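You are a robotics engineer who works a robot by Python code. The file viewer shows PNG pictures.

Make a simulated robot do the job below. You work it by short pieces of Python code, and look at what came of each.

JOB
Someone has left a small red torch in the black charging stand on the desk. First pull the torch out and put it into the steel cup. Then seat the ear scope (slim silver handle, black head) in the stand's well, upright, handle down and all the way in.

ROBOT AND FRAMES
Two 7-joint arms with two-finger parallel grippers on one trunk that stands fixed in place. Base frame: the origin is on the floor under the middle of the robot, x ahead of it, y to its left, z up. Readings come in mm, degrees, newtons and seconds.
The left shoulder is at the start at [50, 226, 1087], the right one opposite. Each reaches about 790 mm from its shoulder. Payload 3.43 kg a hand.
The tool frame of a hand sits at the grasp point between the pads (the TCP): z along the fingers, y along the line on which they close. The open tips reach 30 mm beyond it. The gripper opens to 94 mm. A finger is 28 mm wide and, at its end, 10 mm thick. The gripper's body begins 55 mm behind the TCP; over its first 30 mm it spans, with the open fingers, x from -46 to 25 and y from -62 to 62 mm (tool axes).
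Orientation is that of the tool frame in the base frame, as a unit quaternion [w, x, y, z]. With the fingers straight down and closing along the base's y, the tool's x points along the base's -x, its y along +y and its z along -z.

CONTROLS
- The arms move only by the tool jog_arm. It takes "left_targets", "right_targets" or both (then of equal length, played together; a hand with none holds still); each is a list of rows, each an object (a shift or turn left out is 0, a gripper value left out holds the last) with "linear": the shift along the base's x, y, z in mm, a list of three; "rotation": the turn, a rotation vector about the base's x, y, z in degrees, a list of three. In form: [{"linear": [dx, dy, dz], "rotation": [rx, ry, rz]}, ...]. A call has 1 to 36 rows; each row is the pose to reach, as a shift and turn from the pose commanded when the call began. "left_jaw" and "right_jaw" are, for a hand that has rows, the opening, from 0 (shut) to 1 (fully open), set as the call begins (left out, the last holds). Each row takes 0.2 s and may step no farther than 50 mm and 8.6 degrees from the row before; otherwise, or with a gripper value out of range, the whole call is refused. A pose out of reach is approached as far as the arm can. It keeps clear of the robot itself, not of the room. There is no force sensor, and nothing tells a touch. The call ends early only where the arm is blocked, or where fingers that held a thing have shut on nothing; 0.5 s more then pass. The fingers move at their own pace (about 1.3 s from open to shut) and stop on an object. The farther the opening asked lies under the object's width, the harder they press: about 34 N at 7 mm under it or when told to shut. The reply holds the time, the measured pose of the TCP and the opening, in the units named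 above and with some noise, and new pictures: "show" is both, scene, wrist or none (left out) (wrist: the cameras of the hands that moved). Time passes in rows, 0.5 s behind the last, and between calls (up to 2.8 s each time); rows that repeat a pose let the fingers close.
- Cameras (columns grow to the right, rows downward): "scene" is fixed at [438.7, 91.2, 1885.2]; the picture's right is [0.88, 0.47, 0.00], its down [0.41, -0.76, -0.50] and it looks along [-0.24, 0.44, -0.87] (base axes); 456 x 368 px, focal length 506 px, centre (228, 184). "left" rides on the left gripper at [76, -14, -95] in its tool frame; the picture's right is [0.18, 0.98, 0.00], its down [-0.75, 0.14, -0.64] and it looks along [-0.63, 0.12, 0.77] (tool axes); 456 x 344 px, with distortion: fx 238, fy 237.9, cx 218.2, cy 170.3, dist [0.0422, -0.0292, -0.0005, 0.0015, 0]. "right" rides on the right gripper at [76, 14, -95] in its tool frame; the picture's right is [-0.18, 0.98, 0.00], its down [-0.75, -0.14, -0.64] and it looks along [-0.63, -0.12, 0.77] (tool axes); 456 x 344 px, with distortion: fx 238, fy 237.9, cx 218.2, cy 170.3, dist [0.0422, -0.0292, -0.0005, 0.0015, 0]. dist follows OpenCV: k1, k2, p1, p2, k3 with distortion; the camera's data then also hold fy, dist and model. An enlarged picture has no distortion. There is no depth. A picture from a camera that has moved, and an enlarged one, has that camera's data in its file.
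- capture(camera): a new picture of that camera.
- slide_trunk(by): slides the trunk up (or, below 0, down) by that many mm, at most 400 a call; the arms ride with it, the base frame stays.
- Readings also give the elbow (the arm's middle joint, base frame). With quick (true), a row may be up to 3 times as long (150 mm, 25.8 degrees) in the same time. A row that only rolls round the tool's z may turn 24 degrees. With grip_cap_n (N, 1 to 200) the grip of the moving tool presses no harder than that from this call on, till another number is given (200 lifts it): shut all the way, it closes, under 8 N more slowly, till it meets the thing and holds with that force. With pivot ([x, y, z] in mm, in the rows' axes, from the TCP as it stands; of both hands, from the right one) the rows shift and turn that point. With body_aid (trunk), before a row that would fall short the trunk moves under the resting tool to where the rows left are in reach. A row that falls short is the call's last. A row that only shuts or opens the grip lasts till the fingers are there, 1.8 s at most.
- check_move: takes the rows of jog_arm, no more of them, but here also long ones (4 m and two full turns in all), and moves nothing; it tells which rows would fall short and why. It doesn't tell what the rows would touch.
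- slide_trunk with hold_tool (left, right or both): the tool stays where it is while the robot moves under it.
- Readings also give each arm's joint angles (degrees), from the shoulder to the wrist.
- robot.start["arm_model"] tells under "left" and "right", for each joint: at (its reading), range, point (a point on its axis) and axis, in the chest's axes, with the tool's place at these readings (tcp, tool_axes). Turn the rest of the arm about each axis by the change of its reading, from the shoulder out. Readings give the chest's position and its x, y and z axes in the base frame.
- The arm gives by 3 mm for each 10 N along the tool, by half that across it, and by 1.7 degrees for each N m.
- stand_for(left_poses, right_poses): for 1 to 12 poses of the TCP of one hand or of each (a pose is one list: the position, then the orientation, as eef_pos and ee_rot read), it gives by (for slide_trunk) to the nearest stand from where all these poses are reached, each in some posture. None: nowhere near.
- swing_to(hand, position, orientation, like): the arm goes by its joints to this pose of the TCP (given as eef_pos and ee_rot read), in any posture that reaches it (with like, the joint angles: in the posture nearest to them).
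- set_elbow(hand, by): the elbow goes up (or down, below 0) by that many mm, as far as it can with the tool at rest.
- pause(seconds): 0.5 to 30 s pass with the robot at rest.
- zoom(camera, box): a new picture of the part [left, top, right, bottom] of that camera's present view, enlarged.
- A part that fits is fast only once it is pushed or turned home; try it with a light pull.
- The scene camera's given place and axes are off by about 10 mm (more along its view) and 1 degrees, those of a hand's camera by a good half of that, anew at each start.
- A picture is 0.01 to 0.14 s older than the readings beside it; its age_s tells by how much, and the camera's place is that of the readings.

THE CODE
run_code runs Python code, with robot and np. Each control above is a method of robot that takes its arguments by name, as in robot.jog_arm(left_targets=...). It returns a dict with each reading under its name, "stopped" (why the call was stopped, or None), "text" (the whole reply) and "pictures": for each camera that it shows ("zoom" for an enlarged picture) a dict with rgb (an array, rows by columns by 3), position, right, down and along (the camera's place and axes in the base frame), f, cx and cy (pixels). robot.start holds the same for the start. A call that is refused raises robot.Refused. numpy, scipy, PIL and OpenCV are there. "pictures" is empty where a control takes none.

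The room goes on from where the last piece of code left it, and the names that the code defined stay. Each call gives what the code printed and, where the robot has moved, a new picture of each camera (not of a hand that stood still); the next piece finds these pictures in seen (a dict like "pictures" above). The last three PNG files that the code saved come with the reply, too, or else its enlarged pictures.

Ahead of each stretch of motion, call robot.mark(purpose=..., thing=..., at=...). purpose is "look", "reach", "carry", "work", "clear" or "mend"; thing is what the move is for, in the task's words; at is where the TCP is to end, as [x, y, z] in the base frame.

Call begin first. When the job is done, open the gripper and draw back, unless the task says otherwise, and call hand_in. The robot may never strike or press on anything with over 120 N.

Request:
begin()

```text
The code runs in /workdir/runs/start0.
time_s: 0.0
left_eef_pos: [287.7, 405.3, 1290.9]
left_ee_rot: [-0.001, 0.0, 1.0, 0.0]
left_width: 93.9
left_joint angles: [9.3, 146.1, 8.8, 76.7, 145.0, -115.2, -0.3]
left_elbow: [25.4, 393.1, 1340.7]
right_eef_pos: [281.1, 39.6, 1228.5]
right_ee_rot: [-0.001, 0.0, 1.0, 0.001]
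right_width: 94.0
right_joint angles: [128.4, 2.7, -67.7, 80.2, -52.1, 115.2, -85.9]
right_elbow: [284.8, -222.3, 1282.1]
trunk travel left (down, up): [-115.0, 152.0]
chest position: [-0.6, 0.6, 1087.6]
chest axes: [[1.0, 0.0004, 0.0], [-0.0004, 1.0, 0.0], [0.0, 0.0, 1.0]]
at 0 s; pictures: scene, right, left
```

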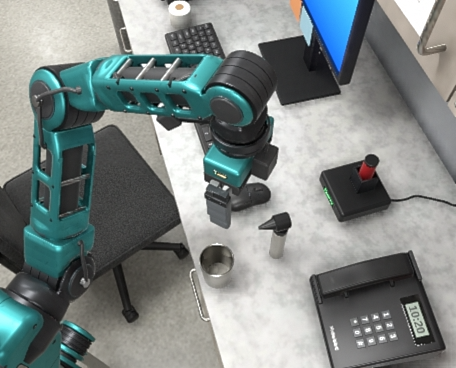

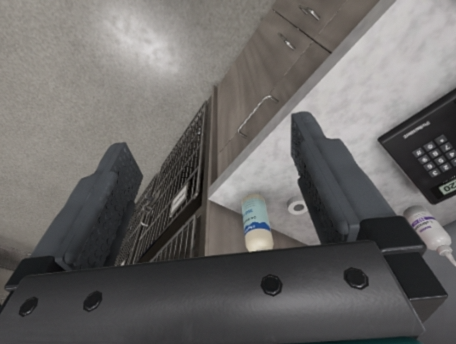

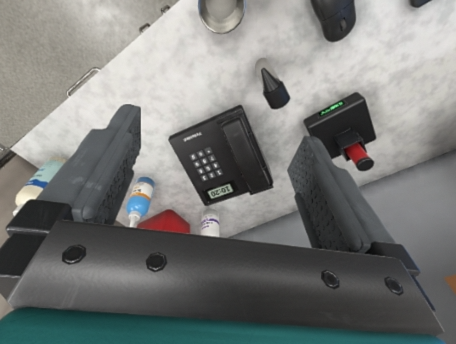

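```python
import json
s=robot.start
print(s.keys())
for k,p in s['pictures'].items():
    print(k,{a:(np.round(b,4).tolist() if not isinstance(b,str) else b) for a,b in p.items() if a!='rgb'})
print(s['arm_model'])
z1=robot.zoom(camera='scene',box=[310,140,410,230])
z2=robot.zoom(camera='scene',box=[190,195,310,295])
z3=robot.zoom(camera='left',box=[290,80,400,180])
print(z1['text'])
print(z3['pictures']['zoom'].keys(), z3['pictures']['zoom']['rgb'].shape)
```

```text
dict_keys(['stopped', 'text', 'time_s', 'left_eef_pos', 'left_ee_rot', 'left_width', 'left_joint angles', 'left_elbow', 'right_eef_pos', 'right_ee_rot', 'right_width', 'right_joint angles', 'right_elbow', 'trunk travel left (down, up)', 'chest position', 'chest axes', 'pictures', 'arm_model'])
scene {'position': [438.7, 91.2, 1885.2], 'right': [0.8815, 0.4722, 0.0], 'down': [0.4092, -0.764, -0.4988], 'along': [-0.2355, 0.4397, -0.8667], 'f': 505.5, 'cx': 228.0, 'cy': 184.0, 'age_s': 0.101}
right {'position': [204.0, 54.5, 1324.5], 'right': [0.1831, 0.9831, 0.0009], 'down': [0.7539, -0.141, 0.6417], 'along': [0.6309, -0.1168, -0.767], 'f': 238.0, 'cx': 218.2, 'cy': 170.3, 'fy': 237.9, 'dist': [0.0422, -0.0292, -0.0005, 0.0015, 0.0], 'model': 'radial', 'age_s': 0.033}
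left {'position': [210.6, 392.6, 1385.5], 'right': [-0.1855, 0.9827, -0.0001], 'down': [0.7532, 0.1423, 0.6422], 'along': [0.631, 0.119, -0.7666], 'f': 238.0, 'cx': 218.2, 'cy': 170.3, 'fy': 237.9, 'dist': [0.0422, -0.0292, -0.0005, 0.0015, 0.0], 'model': 'radial', 'age_s': 0.043}
{'left': {'at': [9.28, 146.12, 8.78, 76.7, 145.0, -115.17, -0.29], 'range': [[-66.0, 170.0], [-23.0, 147.0], [-147.0, 147.0], [2.0, 144.0], [-164.0, 164.0], [-115.0, 115.0], [-172.0, 172.0]], 'point': [[50.0, 161.2, 0.0], [50.0, 225.6, 0.0], [37.8, 276.4, 74.7], [28.6, 392.5, 253.8], [106.7, 404.4, 308.6], [287.6, 405.3, 393.7], [287.6, 405.3, 338.7]], 'axis': [[0.0, -1.0, 0.0], [0.9869, 0.0, 0.1613], [0.1339, -0.5575, -0.8193], [0.2396, 0.8204, -0.5191], [-0.905, -0.0049, -0.4254], [0.0054, -1.0, 0.0], [-0.0001, 0.0, 1.0]], 'slides': [False, False, False, False, False, False, False], 'tcp': [287.6, 405.3, 203.7], 'tool_axes': [[-1.0, -0.0003, -0.0001], [-0.0003, 1.0, 0.0], [0.0001, 0.0, -1.0]]}, 'right': {'at': [128.36, 2.68, -67.7, 80.2, -52.13, 115.16, -85.88], 'range': [[-66.0, 170.0], [-23.0, 147.0], [-147.0, 147.0], [2.0, 144.0], [-164.0, 164.0], [-115.0, 115.0], [-172.0, 172.0]], 'point': [[50.0, -161.2, 0.0], [50.0, -225.6, 0.0], [121.4, -229.9, 56.5], [283.9, -221.3, 194.8], [293.9, -140.5, 245.9], [280.8, 40.0, 330.9], [280.8, 40.0, 275.9]], 'axis': [[0.0, -1.0, 0.0], [0.6206, 0.0, -0.7841], [0.7833, -0.0467, 0.6199], [-0.588, -0.3791, 0.7145], [-0.0654, 0.9027, 0.4252], [-0.9974, -0.0722, 0.0], [0.0, 0.0001, -1.0]], 'slides': [False, False, False, False, False, False, False], 'tcp': [280.8, 40.0, 140.9], 'tool_axes': [[-1.0, -0.0004, 0.0], [-0.0004, 1.0, 0.0001], [0.0, 0.0001, -1.0]]}}
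4.09 times; it has an f, cx and cy of its own
dict_keys(['position', 'right', 'down', 'along', 'f', 'cx', 'cy', 'age_s', 'rgb']) (347, 456, 3)
at 0 s; pictures: 002_zoom.png, 003_zoom.png, 004_zoom.png
```

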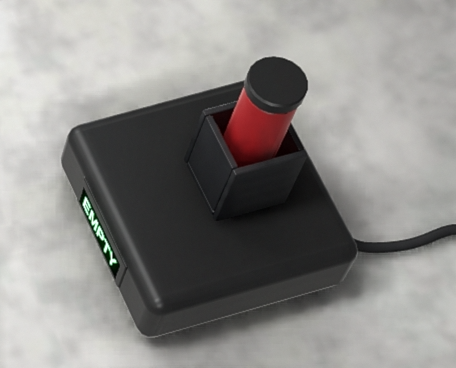

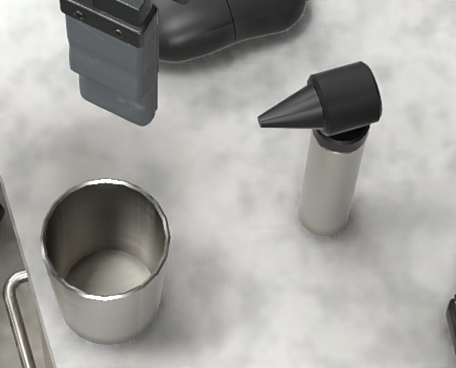

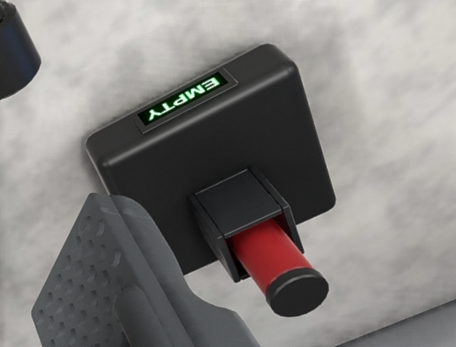

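```python
import cv2
from PIL import Image
from scipy.spatial.transform import Rotation as Rot
def ray(p,u,v):
    if 'dist' in p and p.get('dist') is not None and np.any(p['dist']):
        K=np.array([[p['f'],0,p['cx']],[0,p.get('fy',p['f']),p['cy']],[0,0,1.]])
        x,y=cv2.undistortPoints(np.array([[[u,v]]],float),K,np.array(p['dist'],float))[0,0]
    else:
        x,y=(u-p['cx'])/p['f'],(v-p['cy'])/p.get('fy',p['f'])
    d=np.array(p['right'])*x+np.array(p['down'])*y+np.array(p['along'])
    return np.array(p['position'],float),d/np.linalg.norm(d)
def proj(p,X):
    X=np.atleast_2d(X)-np.array(p['position'])
    c=np.stack([X@np.array(p['right']),X@np.array(p['down']),X@np.array(p['along'])],1)
    if 'dist' in p and p.get('dist') is not None:
        K=np.array([[p['f'],0,p['cx']],[0,p.get('fy',p['f']),p['cy']],[0,0,1.]])
        return cv2.projectPoints(c.astype(float),np.zeros(3),np.zeros(3),K,np.array(p['dist'],float))[0][:,0]
    return np.stack([p['cx']+p['f']*c[:,0]/c[:,2],p['cy']+p.get('fy',p['f'])*c[:,1]/c[:,2]],1)
def tri(*obs):
    A=np.zeros((3,3));b=np.zeros(3);rs=[]
    for p,u,v in obs:
        o,d=ray(p,u,v);M=np.eye(3)-np.outer(d,d);A+=M;b+=M@o;rs.append((o,M))
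    X=np.linalg.solve(A,b)
    return X.round(1),[round(float(np.linalg.norm(M@(X-o))),1) for o,M in rs]
def atz(p,u,v,z):
    o,d=ray(p,u,v);return (o+d*(z-o[2])/d[2]).round(1)
def zm(cam,box):
    return robot.zoom(camera=cam,box=box)['pictures']['zoom']
def save(p,name,sc=2):
    im=Image.fromarray(p['rgb'] if isinstance(p,dict) else p);im.resize((im.width*sc,im.height*sc),Image.LANCZOS).save(name)
S_st=z1['pictures']['zoom'];S_cs=z2['pictures']['zoom'];L_st=z3['pictures']['zoom']
L_sc=zm('left',[230,50,310,115]);L_cup=zm('left',[180,0,260,60])
S_sc=zm('scene',[245,200,315,265])
print(tri((S_st,277,81),(L_st,299,296)))
```

```text
(array([ 434.1,  707.9, 1038.2]), [2.5, 2.5])
at 0 s; pictures: 005_zoom.png, 006_zoom.png, 007_zoom.png
```

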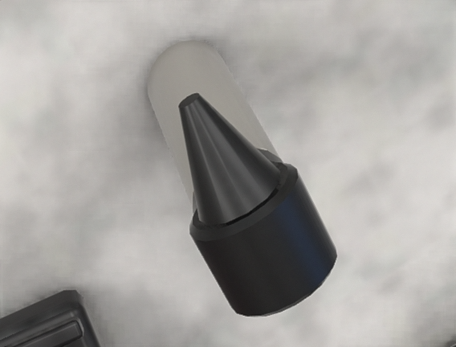

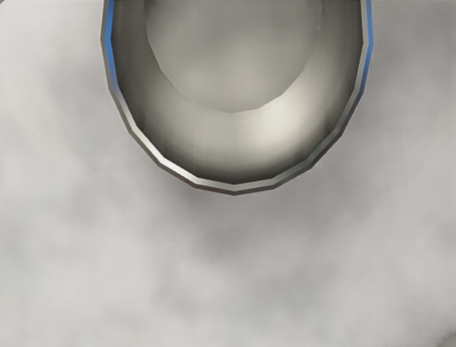

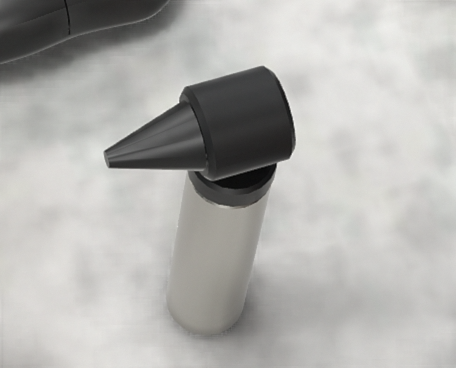

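```python
print('scope tip',tri((S_sc,106,159),(L_sc,189,100)))
print('scope base',tri((S_sc,204,304),(L_sc,190,80)))
print('well FL top (front, +y side)',tri((S_st,204,113),(L_st,288,207)))
print('well FR top',tri((S_st,233,170),(L_st,219,239)))
print('well FL bottom',tri((S_st,186,162),(L_st,254,166)))
print('well FR bottom',tri((S_st,216,219),(L_st,189,199)))
print('well BR top',tri((S_st,308,152),(L_st,236,282)))
print('E',tri((S_st,85,198),(L_st,222,78)))
print('Y',tri((S_st,116,264),(L_st,147,118)))
S_ph=zm('scene',[330,280,440,368]);L_ph=zm('left',[165,120,255,215])
S_g=zm('scene',[185,140,285,235])
```

```text
scope tip (array([ 302.9,  470.5, 1034. ]), [3.9, 3.9])
scope base (array([337.4, 504.2, 877.4]), [4.8, 4.8])
well FL top (front, +y side) (array([407.6, 707.6, 991. ]), [3.6, 3.6])
well FR top (array([433. , 679.9, 993.8]), [2.7, 2.7])
well FL bottom (array([408.7, 708.6, 943. ]), [4.7, 4.7])
well FR bottom (array([435.5, 680.4, 946.5]), [3.7, 3.7])
well BR top (array([462.6, 709.9, 989.5]), [2.1, 2.1])
E (array([368.8, 676.8, 918.9]), [4.1, 4.1])
Y (array([399.2, 644. , 923. ]), [3.1, 3.1])
at 0 s; pictures: 008_zoom.png, 009_zoom.png, 010_zoom.png
```

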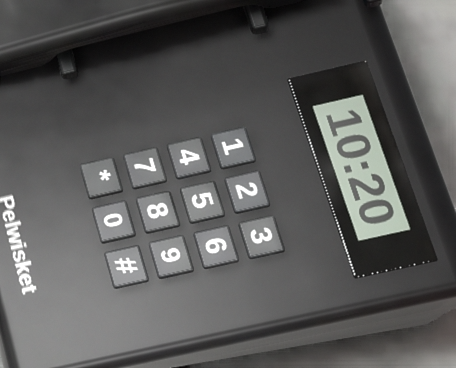

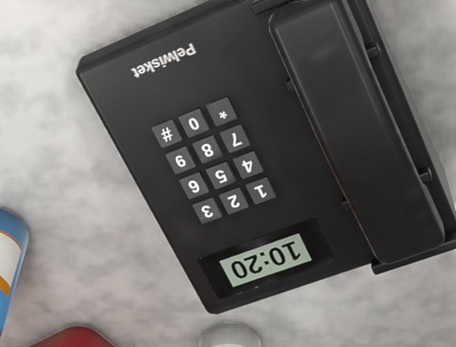

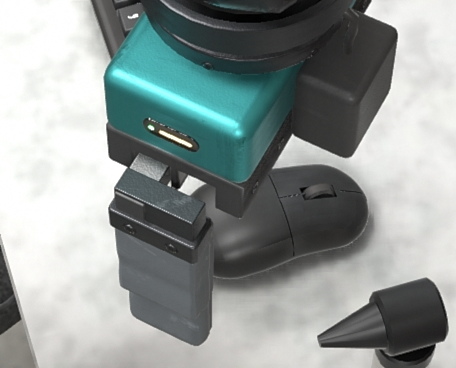

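```python
from scipy.optimize import least_squares
def Rq(q): return Rot.from_quat([q[1],q[2],q[3],q[0]]).as_matrix()
def qR(R):
    q=Rot.from_matrix(R).as_quat();return [q[3],q[0],q[1],q[2]]
def corr(p,c):
    # c: 6-vector in camera axes (mm, deg)
    M=np.array([p['right'],p['down'],p['along']]).T
    M2=M@Rot.from_rotvec(np.radians(c[3:])).as_matrix()
    q=dict(p);q['position']=np.array(p['position'])+M@np.array(c[:3]);q['right'],q['down'],q['along']=M2.T
    return q
pairs=[((S_st,277,81),(L_st,299,296)),((S_sc,106,159),(L_sc,189,100)),((S_st,204,113),(L_st,288,207)),((S_st,233,170),(L_st,219,239)),
((S_st,85,198),(L_st,222,78)),((S_st,116,264),(L_st,147,118)),
((S_ph,102,177),(L_ph,222,114)),((S_ph,126,266),(L_ph,167,135)),((S_ph,233,146),(L_ph,261,191)),((S_ph,261,236),(L_ph,207,211)),((S_ph,313,107),(L_ph,299,233)),((S_ph,407,229),(L_ph,233,286))]
def res(x):
    r=[]
    for i,(a,b) in enumerate(pairs):
        X=x[12+3*i:15+3*i]
        for (p,u,v),c in((a,x[:6]),(b,x[6:12])):
            r+=list((proj(corr(p,c),X)[0]-[u,v])/2.0)
    r+=list(x[:6]/[6,6,10,.6,.6,.6]);r+=list(x[6:12]/[3.3,3.3,5,.35,.35,.35])
    return np.array(r)
x0=np.concatenate([np.zeros(12)]+[tri(*p)[0] for p in pairs])
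sol=least_squares(res,x0);cS,cL=sol.x[:6],sol.x[6:12]
print(cS.round(2),cL.round(2));print(sol.x[12:].reshape(-1,3).round(1));print(sol.fun.round(1))
rimS=[(42,240),(171,238),(108,179),(103,301),(60,196),(150,195),(58,283),(151,283)]
rimL=[(101,40),(373,50),(234,195),(107,88),(130,133),(160,166),(196,188),(274,188),(312,169),(341,138),(363,96)]
def rc(x):
    r=[]
    for p,pts in((corr(S_cs,cS),rimS),(corr(L_cup,cL),rimL)):
        for u,v in pts:
            o,d=ray(p,u,v);X=o+d*(x[2]-o[2])/d[2];r.append(np.hypot(*(X[:2]-x[:2]))-x[3])
    return r
sc=least_squares(rc,[240,400,980,36]);print('rim',sc.x.round(1),sc.fun.round(1))
print('scope base',tri((corr(S_sc,cS),204,304),(corr(L_sc,cL),190,80)))
for z in (870,880,890,900):
    print(z,'cup outer bottom near',atz(corr(S_cs,cS),110,344,z),'inner floor',atz(corr(L_cup,cL),234,112,z),atz(corr(L_cup,cL),146,10,z),atz(corr(L_cup,cL),321,10,z),atz(corr(S_cs,cS),115,249,z))
```

```text
[ 1.6  -0.98  0.12  0.28  0.23  0.36] [-0.4  -0.38 -0.32 -0.06  0.03 -0.11]
[[ 438.5  717.7 1031.1]
 [ 303.7  472.8 1037.4]
 [ 411.6  718.   982.4]
 [ 436.9  688.3  987.3]
 [ 371.6  685.8  910.7]
 [ 401.9  650.7  917.9]
 [ 532.6  429.7  930.7]
 [ 556.1  397.3  930.5]
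 [ 578.3  464.4  946.9]
 [ 602.2  431.7  947.4]
 [ 603.3  495.1  954.9]
 [ 654.7  458.7  963. ]]
[-0.   0.1  0.1  0.1  0.1 -0.1 -0.1 -0.1  0.1 -0.6 -0.5 -0.2 -0.1  0.3
  0.3  0.2  0.1 -0.3 -0.3 -0.2 -0.2  0.4  0.4  0.3  0.1 -0.1 -0.1 -0.1
  0.  -0.  -0.  -0.  -0.1  0.1  0.2  0.2 -0.1  0.1  0.2  0.1  0.  -0.
 -0.  -0.   0.  -0.  -0.  -0.   0.3 -0.2  0.   0.5  0.4  0.6 -0.1 -0.1
 -0.1 -0.2  0.1 -0.3]
rim [251.5 404.5 970.3  34.1] [-0.9  0.2 -0.1 -0.1  0.3 -0.1  0.2 -0.2  0.3  0.2 -0.2  0.7 -0.  -0.3
 -0.1 -0.4  0.1  0.1  0.2]
scope base (array([338.1, 506.2, 882.2]), [0.8, 0.8])
870 cup outer bottom near [263.  384.4 870. ] inner floor [279.7 410.1 870. ] [258.4 378.1 870. ] [248.2 431.2 870. ] [238.7 435.8 870. ]
880 cup outer bottom near [264.8 381.5 880. ] inner floor [278.4 409.7 880. ] [257.4 378.3 880. ] [247.5 430.5 880. ] [240.6 432.4 880. ]
890 cup outer bottom near [266.5 378.7 890. ] inner floor [277.  409.4 890. ] [256.5 378.6 890. ] [246.8 429.7 890. ] [242.6 429.  890. ]
900 cup outer bottom near [268.3 375.8 900. ] inner floor [275.7 409.  900. ] [255.6 378.9 900. ] [246. 429. 900.] [244.6 425.7 900. ]
at 0 s; pictures: none, as the robot has not moved
```

```python
AM=s['arm_model']['left']
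def fk(q,chest=np.array([0,0,1087.3])):
    R=np.eye(3);t=np.zeros(3);pts=[]
    for i in range(7):
        a=np.array(AM['axis'][i]);a=a/np.linalg.norm(a);p=np.array(AM['point'][i])
        pts.append(R@p+t+chest)
        Ri=Rot.from_rotvec(a*np.radians(q[i]-AM['at'][i])).as_matrix()
        t=R@(p-Ri@p)+t;R=R@Ri
    return R@np.array(AM['tcp'])+t+chest,R@np.array(AM['tool_axes']).T,np.array(pts)
def Rtool(az,tilt):
    a,t=np.radians([az,tilt]);r=np.array([np.cos(a),np.sin(a),0]);y=np.array([-np.sin(a),np.cos(a),0])
    z=r*np.sin(t)+np.array([0,0,-np.cos(t)]);return np.array([np.cross(y,z),y,z]).T
P0=np.array(s['left_eef_pos']);R0=Rq(s['left_ee_rot'])
def row(P,R,Pb,Rb): return {'linear':(np.array(P)-Pb).tolist(),'rotation':np.degrees(Rot.from_matrix(R@Rb.T).as_rotvec()).tolist()}
for tilt in (15,20,25,30,35,40):
    R=Rtool(46,tilt)
    out=[]
    for P in ([438,717,1035],[438,717,1150],[251,404,1090],[251,404,990],[338,506,1037]):
        r=robot.stand_for(left_poses=[list(P)+qR(R)]);out.append(r.get('by'))
    print(tilt,out)
print(r['text'])
R=Rtool(46,30)
print(robot.check_move(left_targets=[row(P,R,P0,R0) for P in ([400,680,1130],[438,717,1035],[438,717,1170],[251,404,1170],[251,404,990])])['text'])
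```

```text
15 [None, None, 0.0, 0.0, 0.0]
20 [100.0, None, 0.0, -100.0, 0.0]
25 [100.0, 100.0, 0.0, -100.0, 0.0]
30 [100.0, 100.0, 0.0, -100.0, 0.0]
35 [100.0, 100.0, 0.0, -100.0, 0.0]
40 [100.0, 100.0, -100.0, None, 0.0]
by: 0.0
left hand would fall short: row 5 (row 5: joint 4 at its end (1 is at the shoulder); short by 69.0 mm and 0.0 degrees; the last pose is in reach with the trunk moved by -100.0 mm; with body_aid the robot looks for a place from which the rows are in reach)
at 0 s; pictures: scene
```

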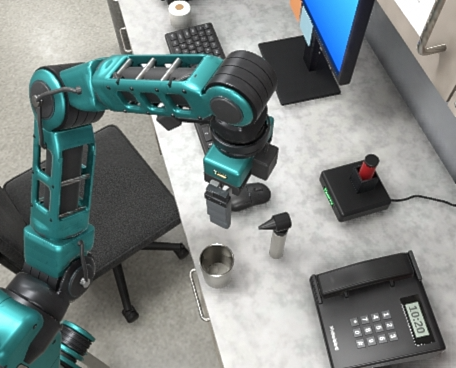

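```python
sh=np.array([50,225.6,1087.3])
for q4 in (2,10,20,30,40,130,140,144):
    q=list(AM['at']);q[3]=q4;print(q4,np.linalg.norm(fk(q)[2][5]-sh).round(1))
for tilt in (22,25,28):
  print('tilt',tilt,[np.linalg.norm(np.array(P)-190*Rtool(46,tilt)[:,2]-sh).round() for P in ([438,717,1035],[438,717,1100],[438,717,1150])])
  for az in (-30,-15,0,20,46,70,90,110):
    print('  az',az,[np.linalg.norm(np.array([251,404,995])-202*Rtool(az,t)[:,2]-sh).round() for t in (tilt,tilt-10)])
for az in (-25,-10,100,115):
    R=Rtool(46,25);R2=Rtool(az,25)
    print(az,robot.check_move(left_targets=[row(P,RR,P0,R0) for P,RR in (([400,680,1130],R),([430,709,1035],R),([430,709,1140],R),([300,520,1190],Rtool((46+az)/2,25)),([251,404,1130],R2),([251,404,1000],R2))])['text'])
```

```text
2 598.4
10 599.0
20 595.7
30 587.8
40 575.5
130 289.1
140 242.3
144 223.0
tilt 22 [np.float64(569.0), np.float64(587.0), np.float64(605.0)]
  az -30 [np.float64(272.0), np.float64(279.0)]
  az -15 [np.float64(254.0), np.float64(270.0)]
  az 0 [np.float64(238.0), np.float64(261.0)]
  az 20 [np.float64(222.0), np.float64(253.0)]
  az 46 [np.float64(215.0), np.float64(250.0)]
  az 70 [np.float64(226.0), np.float64(255.0)]
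  az 90 [np.float64(245.0), np.float64(265.0)]
  az 110 [np.float64(268.0), np.float64(277.0)]
tilt 25 [np.float64(559.0), np.float64(577.0), np.float64(595.0)]
  az -30 [np.float64(271.0), np.float64(277.0)]
  az -15 [np.float64(250.0), np.float64(265.0)]
  az 0 [np.float64(231.0), np.float64(254.0)]
  az 20 [np.float64(212.0), np.float64(244.0)]
  az 46 [np.float64(205.0), np.float64(240.0)]
  az 70 [np.float64(218.0), np.float64(247.0)]
  az 90 [np.float64(239.0), np.float64(259.0)]
  az 110 [np.float64(266.0), np.float64(274.0)]
tilt 28 [np.float64(550.0), np.float64(567.0), np.float64(585.0)]
  az -30 [np.float64(269.0), np.float64(275.0)]
  az -15 [np.float64(246.0), np.float64(260.0)]
  az 0 [np.float64(225.0), np.float64(247.0)]
  az 20 [np.float64(203.0), np.float64(234.0)]
  az 46 [np.float64(194.0), np.float64(229.0)]
  az 70 [np.float64(209.0), np.float64(238.0)]
  az 90 [np.float64(234.0), np.float64(253.0)]
  az 110 [np.float64(264.0), np.float64(272.0)]
-25 every row is in reach
-10 every row is in reach
100 every row is in reach
115 every row is in reach
at 0 s; pictures: scene
```

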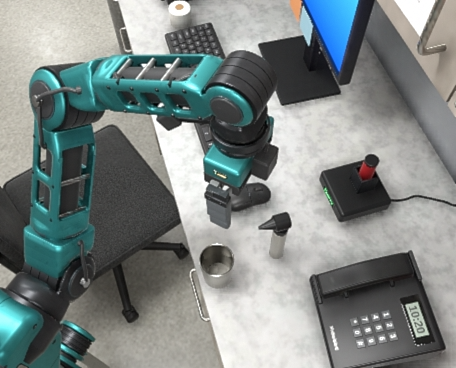

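```python
S_w=zm('scene',[300,0,456,190])
L0=robot.capture(camera='left')['pictures']['left'];S0=robot.capture(camera='scene')['pictures']['scene']
save(S_w,'a.png');save(L0,'b.png');save(S0,'c.png')
```

```text
at 0 s; pictures: a.png, b.png, c.png
```

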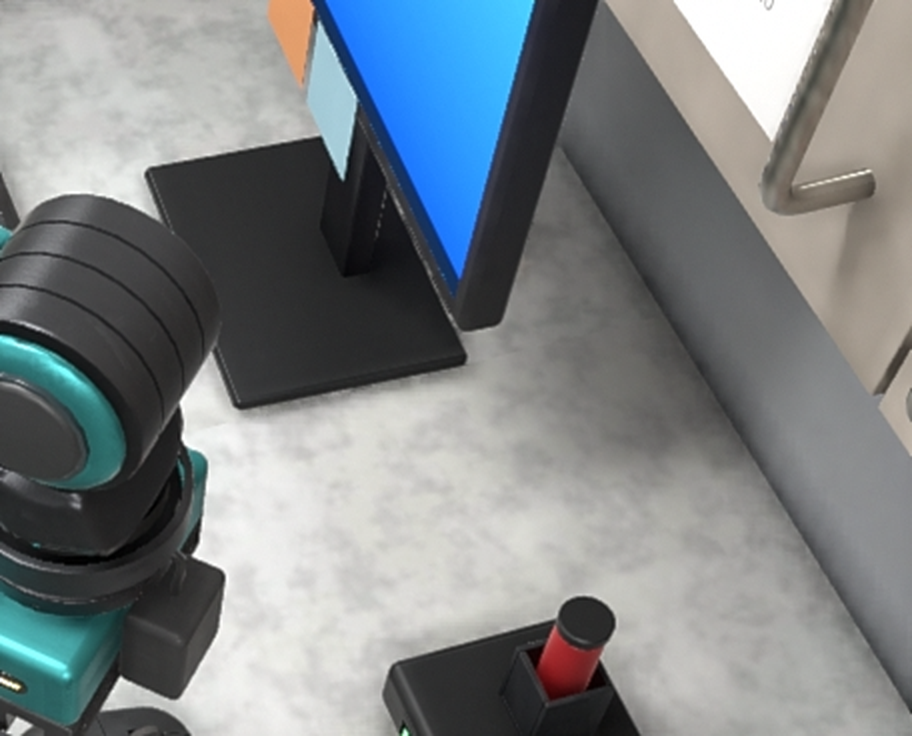

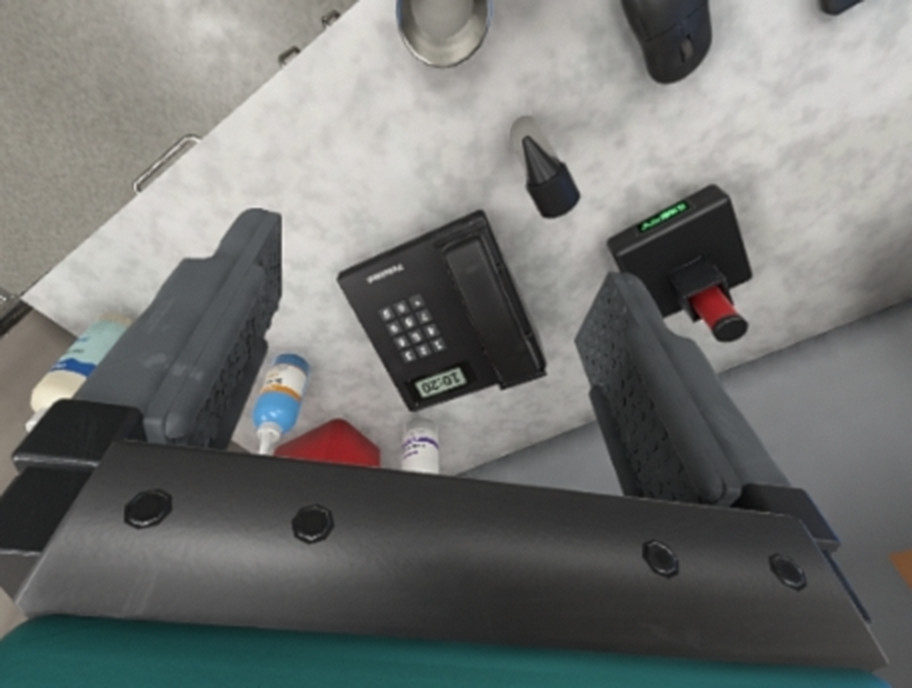

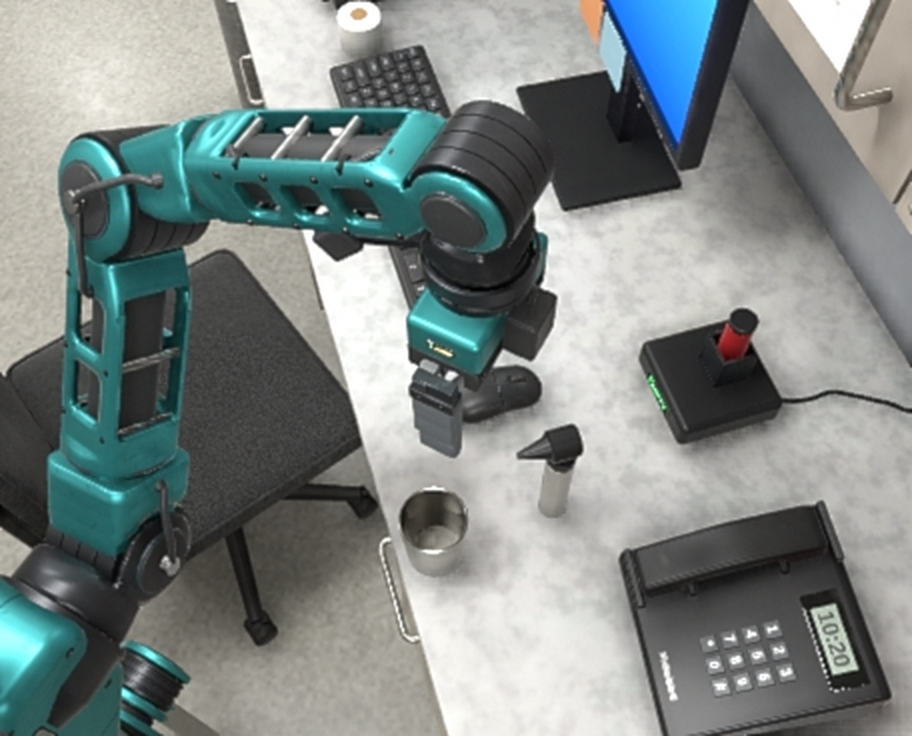

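```python
Sg=corr(S_g,cS);Sw=corr(S_w,cS);S0c=corr(S0,cS)
for z in (1380,1400,1420,1440):
    print(z,atz(Sg,397,29,z)-P0,atz(Sg,362,90,z)-P0,atz(Sg,352,157,z-40)-P0)
print('finger tip',atz(Sg,131,315,1261)-P0,atz(Sg,203,346,1261)-P0)
a=atz(Sw,565/2,150/2,882);b=atz(Sw,912/2,700/2,882);print('wall',a,b)
e=(b-a)/np.linalg.norm(b-a);n=np.array([-e[1],e[0],0]);print(n,a@n,np.degrees(np.arctan2(n[1],n[0])))
print('desk front',atz(S0c,385/2,520/2,882)@n,'well',np.array([438,717,0])@n)
for z in (1300,1350,1400,1450,1500):
    print(z,atz(Sw,608/2,0,z)@n,atz(Sw,875/2,395/2,z)@n, 'handle',atz(Sw,778/2,200/2,z+40),atz(Sw,868/2,183/2,z+40))
S_h=zm('scene',[170,260,240,330]);S_h2=zm('scene',[386,0,456,70])
```

```text
1380 [45.5 21.7 89.1] [45.5 -3.8 89.1] [45.2 -4.2 49.1]
1400 [ 49.7   8.4 109.1] [ 49.7 -16.  109.1] [ 49.1 -15.5  69.1]
1420 [ 53.9  -4.8 129.1] [ 53.9 -28.2 129.1] [ 53.1 -26.8  89.1]
1440 [ 58.1 -18.  149.1] [ 58.1 -40.5 149.1] [ 57.  -38.1 109.1]
finger tip [-11.4 -54.6 -29.9] [ 16.7 -53.4 -29.9]
wall [ 290.  1198.3  882. ] [629.2 862.7 882. ]
[0.70332442 0.71086902 0.        ] 1055.798426892898 45.30566515919552
desk front 424.1781423499096 well 817.7491819859619
1300 829.9516510762733 828.925333930051 handle [ 439.1  706.5 1340. ] [ 467.   731.2 1340. ]
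1350 791.1436515154204 790.2229587753275 handle [ 439.2  650.2 1390. ] [ 464.5  672.7 1390. ]
1400 752.334897494524 751.4494967187011 handle [ 439.2  594.  1440. ] [ 462.   614.1 1440. ]
1450 713.5268979336712 712.7471215639775 handle [ 439.3  537.7 1490. ] [ 459.5  555.6 1490. ]
1500 674.6478114709156 674.0447464092541 handle [ 439.3  481.5 1540. ] [ 457.   497.1 1540. ]
at 0 s; pictures: 051_zoom.png, 052_zoom.png
```

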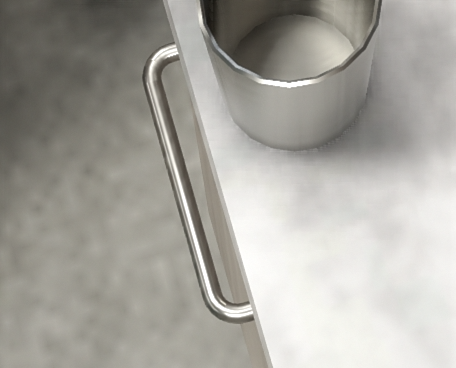

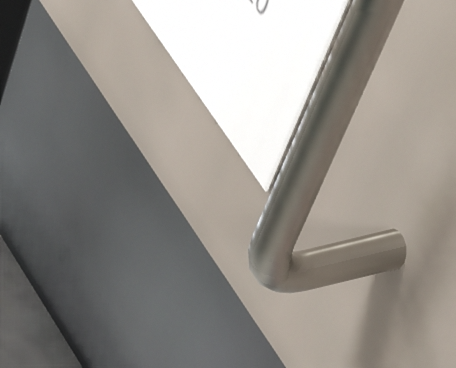

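```python
from scipy.interpolate import PchipInterpolator
cmd={'P':np.array([287.6,405.3,1291.0]),'R':Rtool(0,0),'at':np.array([0.,0.])}
log=[]
def plan(wps,step=38,dstep=6.5,minrows=2):
    W=np.array([list(cmd['P'])+list(cmd['at'])]+[list(w) for w in wps],float)
    d=np.diff(W,axis=0);L=np.maximum(np.linalg.norm(d[:,:3],axis=1)/step,np.linalg.norm(d[:,3:],axis=1)/dstep)+1e-6
    t=np.concatenate([[0],np.cumsum(L)]);f=PchipInterpolator(t,W)
    n=max(minrows,int(np.ceil(t[-1]*1.25)))
    while True:
        v=np.minimum(1,np.minimum(np.arange(n)+0.7,np.arange(n)[::-1]+0.6)/2.5);u=np.cumsum(v)/v.sum()*t[-1]
        Q=f(np.minimum(u,t[-1]));A=np.vstack([W[:1],Q]);dd=np.diff(A,axis=0)
        if np.linalg.norm(dd[:,:3],axis=1).max()<49 and np.linalg.norm(dd[:,3:],axis=1).max()<8.4: break
        n+=1
    return Q,[row(q[:3],Rtool(*q[3:]),cmd['P'],cmd['R']) for q in Q]
def state(r):
    R=Rq(r['left_ee_rot'])
    print('t',r['time_s'],'stopped',r['stopped'],'pos',r['left_eef_pos'],'err',(np.array(r['left_eef_pos'])-cmd['P']).round(1),'rot err',np.degrees(Rot.from_matrix(R@cmd['R'].T).as_rotvec()).round(2),'w',r['left_width'],'q',r['left_joint angles'],'elbow',r['left_elbow'],'chest',r['chest position'])
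def go(wps,jaw=None,step=38,dstep=6.5,minrows=2,**kw):
    Q,rows=plan(wps,step,dstep,minrows)
    if jaw is not None: kw['left_jaw']=jaw
    r=robot.jog_arm(left_targets=rows,**kw)
    cmd.update(P=Q[-1,:3].copy(),at=Q[-1,3:].copy(),R=Rtool(*Q[-1,3:]));log.append(r);state(r)
    if r['stopped']: print(r['text'])
    return r
def chk(wps,**k): 
    t=robot.check_move(left_targets=plan(wps,**k)[1])['text'];print(t);return 'every row' in t
def jaw(j,**kw):
    r=robot.jog_arm(left_targets=[{'linear':[0,0,0]}],left_jaw=j,**kw);log.append(r);state(r);return r
R=Rtool(45,25)
pre=np.array([432,711,1035])-65*R[:,2]
wp=[list(pre)+[45,25]]
if chk(wp):
    robot.mark(purpose='reach',thing='small red torch',at=[432,711,1035])
    r=go(wp,jaw=0.65)
```

```text
every row is in reach
t 3.1 stopped None pos [412.1, 693.0, 1093.1] err [-0.5  1.4 -0.8] rot err [-0.11 -0.07  0.17] w 61.5 q [-12.5, 119.3, 1.9, 58.1, 112.5, -71.6, 19.4] elbow [102.9, 490.0, 1229.4] chest [-0.7, 0.6, 1087.9]
at 3 s; pictures: scene, left
```

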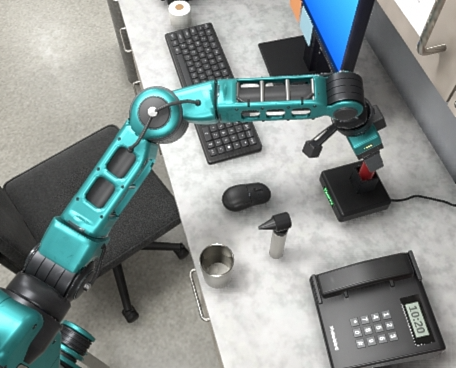

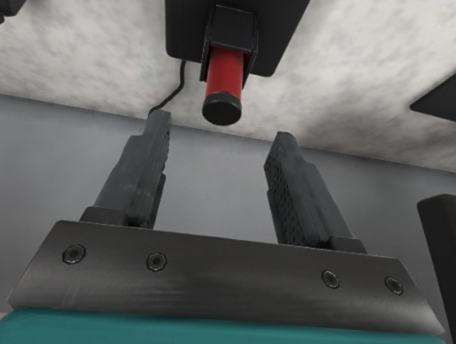

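```python
r1=r
L1=zm('left',[140,0,315,132]);L1f=zm('left',[130,90,330,240]);S1=zm('scene',[325,125,410,200])
save(L1,'a.png');save(L1f,'b.png');save(S1,'c.png')
```

```text
at 3 s; pictures: a.png, b.png, c.png
```

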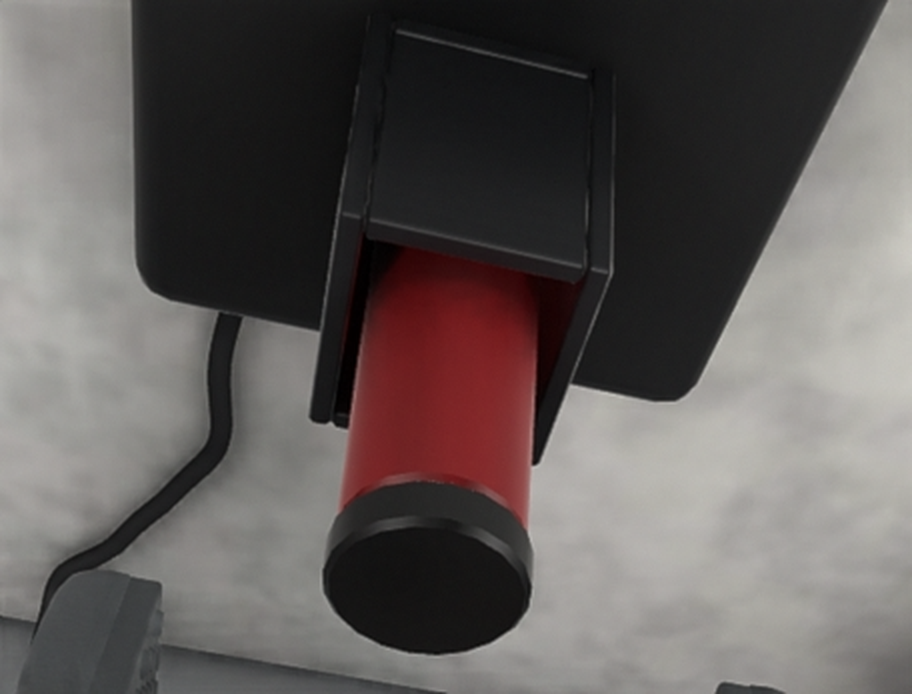

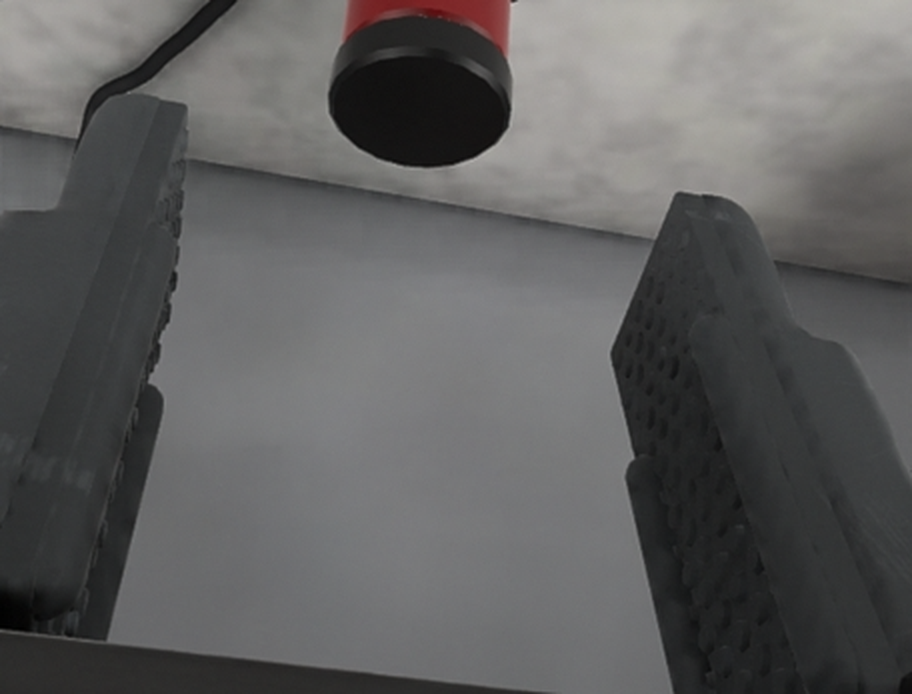

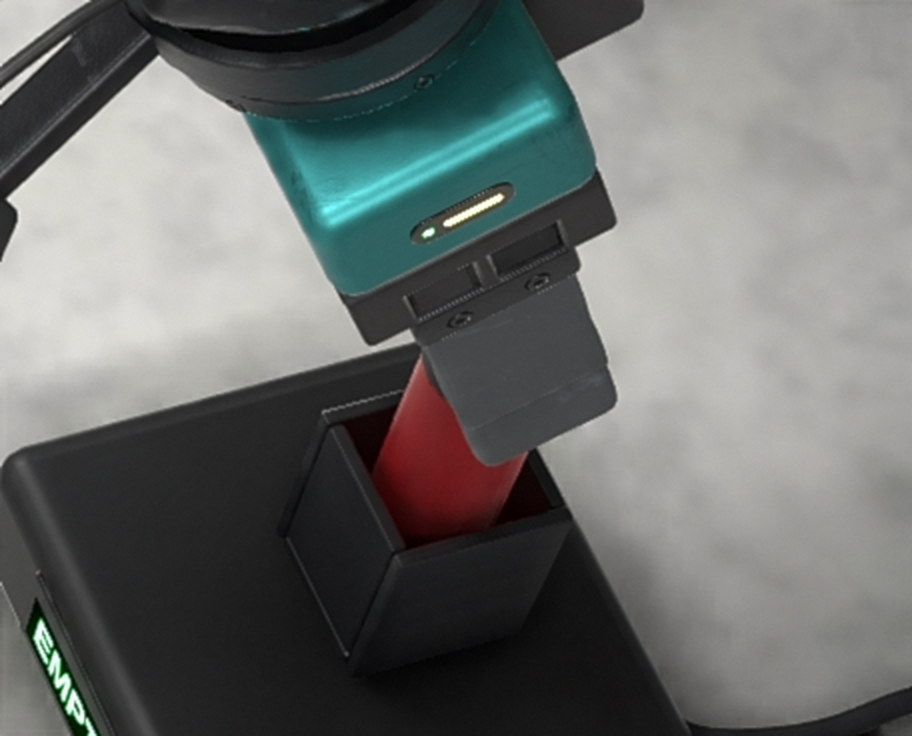

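```python
def wellpt(w,a,b,top=True,inner=False):
    yaw=np.radians(w[3]);r=np.array([np.cos(yaw),np.sin(yaw),0]);l=np.array([-np.sin(yaw),np.cos(yaw),0]);h=w[5] if inner else w[4]
    return np.array(w[:3])+a*h*r+b*h*l-np.array([0,0,0 if top else w[6]])
# observations: (cam, pic, u, v, kind, data, sigma px)
OBS=[]
def addw(cam,p,lst,sc=2,sig=1.2):
    for u,v,*d in lst: OBS.append((cam,p,u/sc,v/sc,'w',d,sig))
addw('L',L1,[(343,212,-1,-1),(613,273,-1,1),(310,421,1,-1),(540,464,1,1),(367,238,-1,-1,True,True),(580,283,-1,1,True,True),(369,13,-1,-1,False),(614,68,-1,1,False)],sig=1.5)
addw('S',S1,[(321,412,-1,1),(398,560,-1,-1),(572,511,1,-1),(355,675,-1,-1,False),(277,530,-1,1,False)])
addw('L',L_st,[(290,206,-1,1),(218,239,-1,-1),(236,283,1,-1),(254,166,-1,1,False),(188,198,-1,-1,False)],sc=1,sig=2)
PT={}
def addp(name,*o,sig=1.5):
    for cam,p,u,v in o: OBS.append((cam,p,u,v,'p',name,sig))
    if name not in PT: PT[name]=tri(*[x[1:] for x in o])[0]
for i,(a,b) in enumerate(pairs):
    if i in(2,3): continue
    addp(['torch','tip'][i] if i<2 else f'p{i}',('S',)+a,('L',)+b)
addp('torch',('L',L1,428/2,592/2))
def tool(r,x): return np.array(r['left_eef_pos'])+Rq(r['left_ee_rot'])@np.array(x,float)
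CM=np.array([[0.18,0.98,0],[-.75,.14,-.64],[-.63,.12,.77]]).T
Lp=s['pictures']['left'];Mc=R0.T@np.array([Lp['right'],Lp['down'],Lp['along']]).T;pc=R0.T@(np.array(Lp['position'])-P0)
print(Mc.round(4),pc, Rq(r1['left_ee_rot']).T@(np.array(L1['position'])-r1['left_eef_pos']),(Rq(r1['left_ee_rot']).T@np.array([L1['right'],L1['down'],L1['along']]).T).round(4))
def toolpose(p):
    R=np.array([p['right'],p['down'],p['along']]).T@Mc.T
    return np.array(p['position'])-R@np.array([76.3,-13.8,-95]),R
for p,w,lst in((L1f,61.3,[(187,104,1,-1),(678,192,1,1),(611,353,-1,1)]),(L0,94,[(281,214,1,-1),(611,272,1,1),(575,338,-1,1)])):
    for u,v,a,b in lst: OBS.append(('L',p,u/2,v/2,'f',(a,b,w),1.5 if p is L1f else 0.8))
def bundle():
    global cS,cL,WELL,FG
    names=list(PT)
    def res(x):
        c={'S':x[:6],'L':x[6:12]};w=x[12:19];fg=x[19:22];r=[]
        for cam,p,u,v,k,d,sig in OBS:
            if k=='w': X=wellpt(w,*d)
            elif k=='p': i=names.index(d);X=x[22+3*i:25+3*i]
            elif k=='f': P,R=toolpose(p);X=P+R@np.array([d[0]*fg[0],d[1]*(d[2]/2+fg[1]),fg[2]])
            elif k=='x': X=d
            r+=list((proj(corr(p,c[cam]),X)[0]-[u,v])/sig)
        r+=list(x[:6]/[6,6,10,.6,.6,.6]);r+=list(x[6:12]/[3.3,3.3,5,.35,.35,.35]);r+=list((fg-[13.5,0,29.5])/[1,.7,1])
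        return np.array(r)
    x0=np.concatenate([cS,cL,[438,717,985,45,19,15,48],[14,0,30]]+[PT[n] for n in names])
    so=least_squares(res,x0);x=so.x;cS,cL,WELL,FG=x[:6],x[6:12],x[12:19],x[19:22]
    sd=np.sqrt(np.diag(np.linalg.inv(so.jac.T@so.jac)))
    for i,n in enumerate(names): PT[n]=x[22+3*i:25+3*i]
    print('cS',cS.round(2),'cL',cL.round(2),'\nwell',WELL.round(1),sd[12:19].round(1),'fg',FG.round(1));print({n:PT[n].round(1).tolist() for n in names if n[0]!='p'});print(so.fun.round(1))
bundle()
```

```text
[[ 1.855e-01 -7.519e-01 -6.325e-01]
 [ 9.827e-01  1.423e-01  1.190e-01]
 [ 5.000e-04 -6.437e-01  7.653e-01]] [ 77.28904561 -12.7        -94.44561095] [ 75.86941901 -11.96815733 -95.76656238] [[ 1.833e-01 -7.538e-01 -6.309e-01]
 [ 9.830e-01  1.405e-01  1.175e-01]
 [ 1.000e-04 -6.418e-01  7.669e-01]]
cS [ 3.59  2.99  6.33  0.63 -0.22  0.3 ] cL [-4.09 -2.22  0.62  0.42  0.65 -0.15] 
well [430.  714.9 986.1  45.5  19.6  16.   47.2] [1.5 2.  2.5 0.4 0.2 0.3 0.7] fg [13.4  0.7 29.3]
{'torch': [430.3, 714.7, 1033.0], 'tip': [298.2, 470.5, 1041.1]}
[-0.3 -0.1 -0.4 -1.3  1.   0.4 -0.2  0.5 -1.1  0.6  0.1  0.7  1.1 -0.3
 -0.1  0.   0.3 -0.2  1.1  1.  -0.3  1.2 -1.1 -0.6  0.1 -1.5 -0.6  0.3
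  0.3  0.1  0.8  0.2 -0.8 -0.7  0.1 -0.9 -0.   0.   0.8  0.4 -0.1  0.1
  0.1  0.1  0.2 -0.4 -0.4 -0.2 -0.3  0.6  0.6  0.3  0.2 -0.2 -0.3 -0.2
  0.2 -0.1 -0.2 -0.2 -0.1  0.1  0.2  0.1 -0.   0.   0.1  0.1  0.  -0.1
 -0.1 -0.1  0.1 -0.1 -0.2 -0.1 -0.3 -0.4  0.1  0.4  0.1 -0.1  0.6 -0.4
  0.1 -0.2 -1.1 -0.5 -0.   1.   0.6  0.5  0.6  1.  -0.4  0.5 -1.2 -0.7
  0.1  1.2  1.9 -0.4 -0.1  0.9 -0.2]
at 3 s; pictures: none, as the robot has not moved
```

```python
G=np.array([430.3,714.4,1025])-18*Rtool(45,25)[:,2]
robot.mark(purpose='reach',thing='small red torch',at=G.round(1).tolist())
r=go([list(G)+[45,25]],step=16)
L2=zm('left',[120,10,330,220])
print('torch expected',proj(corr(L2,cL),PT['torch'])*2, 'well',proj(corr(L2,cL),[wellpt(WELL,-1,-1),wellpt(WELL,-1,1)])*2)
save(L2,'a.png')
```

```text
t 4.6 stopped None pos [424.7, 708.3, 1042.3] err [-0.2 -0.7  1. ] rot err [-0.09 -0.04  0.02] w 61.5 q [-20.8, 116.0, 4.4, 56.2, 112.5, -65.5, 18.7] elbow [115.8, 500.0, 1207.3] chest [-0.6, 0.6, 1087.8]
torch expected [[439.43883459 519.91305484]] well [[369.26255359 205.009056  ]
 [591.70974695 248.74149284]]
at 5 s; pictures: scene, left, a.png
```

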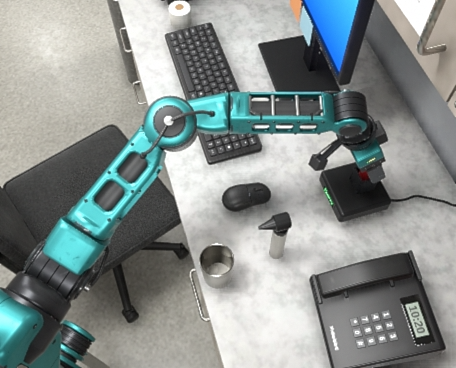

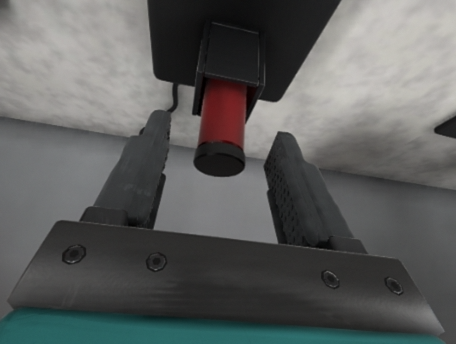

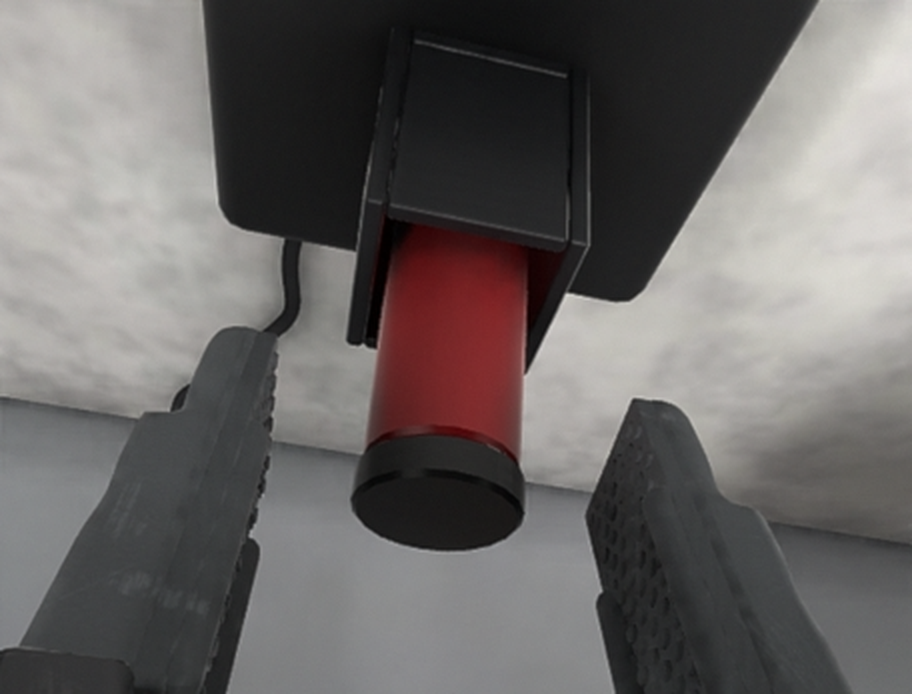

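```python
addw('L',L2,[(367,200,-1,-1),(591,245,-1,1),(347,343,1,-1),(387,217,-1,-1,True,True),(565,251,-1,1,True,True),(392,27,-1,-1,False),(590,69,-1,1,False)],sig=1.5)
addp('torch',('L',L2,438/2,514/2))
robot.mark(purpose='work',thing='pull the small red torch out of the stand',at=(G+[0,0,105]).round(1).tolist())
r=jaw(0)
if 20<r['left_width']<32:
    r=go([list(G+[0,0,105])+[45,25]],step=16)
    L3=zm('left',[110,0,340,220]);S3=zm('scene',[310,110,430,230])
    save(L3,'a.png');save(S3,'b.png')
```

```text
t 5.5 stopped None pos [424.8, 708.5, 1042.0] err [-0.1 -0.5  0.7] rot err [-0.01 -0.01  0.15] w 28.5 q [-20.8, 116.0, 4.5, 56.2, 112.4, -65.4, 18.7] elbow [118.3, 496.3, 1205.3] chest [-0.6, 0.6, 1087.8]
t 7.8 stopped None pos [425.7, 709.2, 1145.9] err [ 0.8  0.2 -0.4] rot err [-0.07 -0.03 -0.08] w 28.5 q [-28.1, 125.3, 13.8, 36.0, 119.7, -79.5, 8.2] elbow [149.4, 469.4, 1238.0] chest [-0.6, 0.7, 1087.8]
at 8 s; pictures: scene, left, a.png, b.png
```

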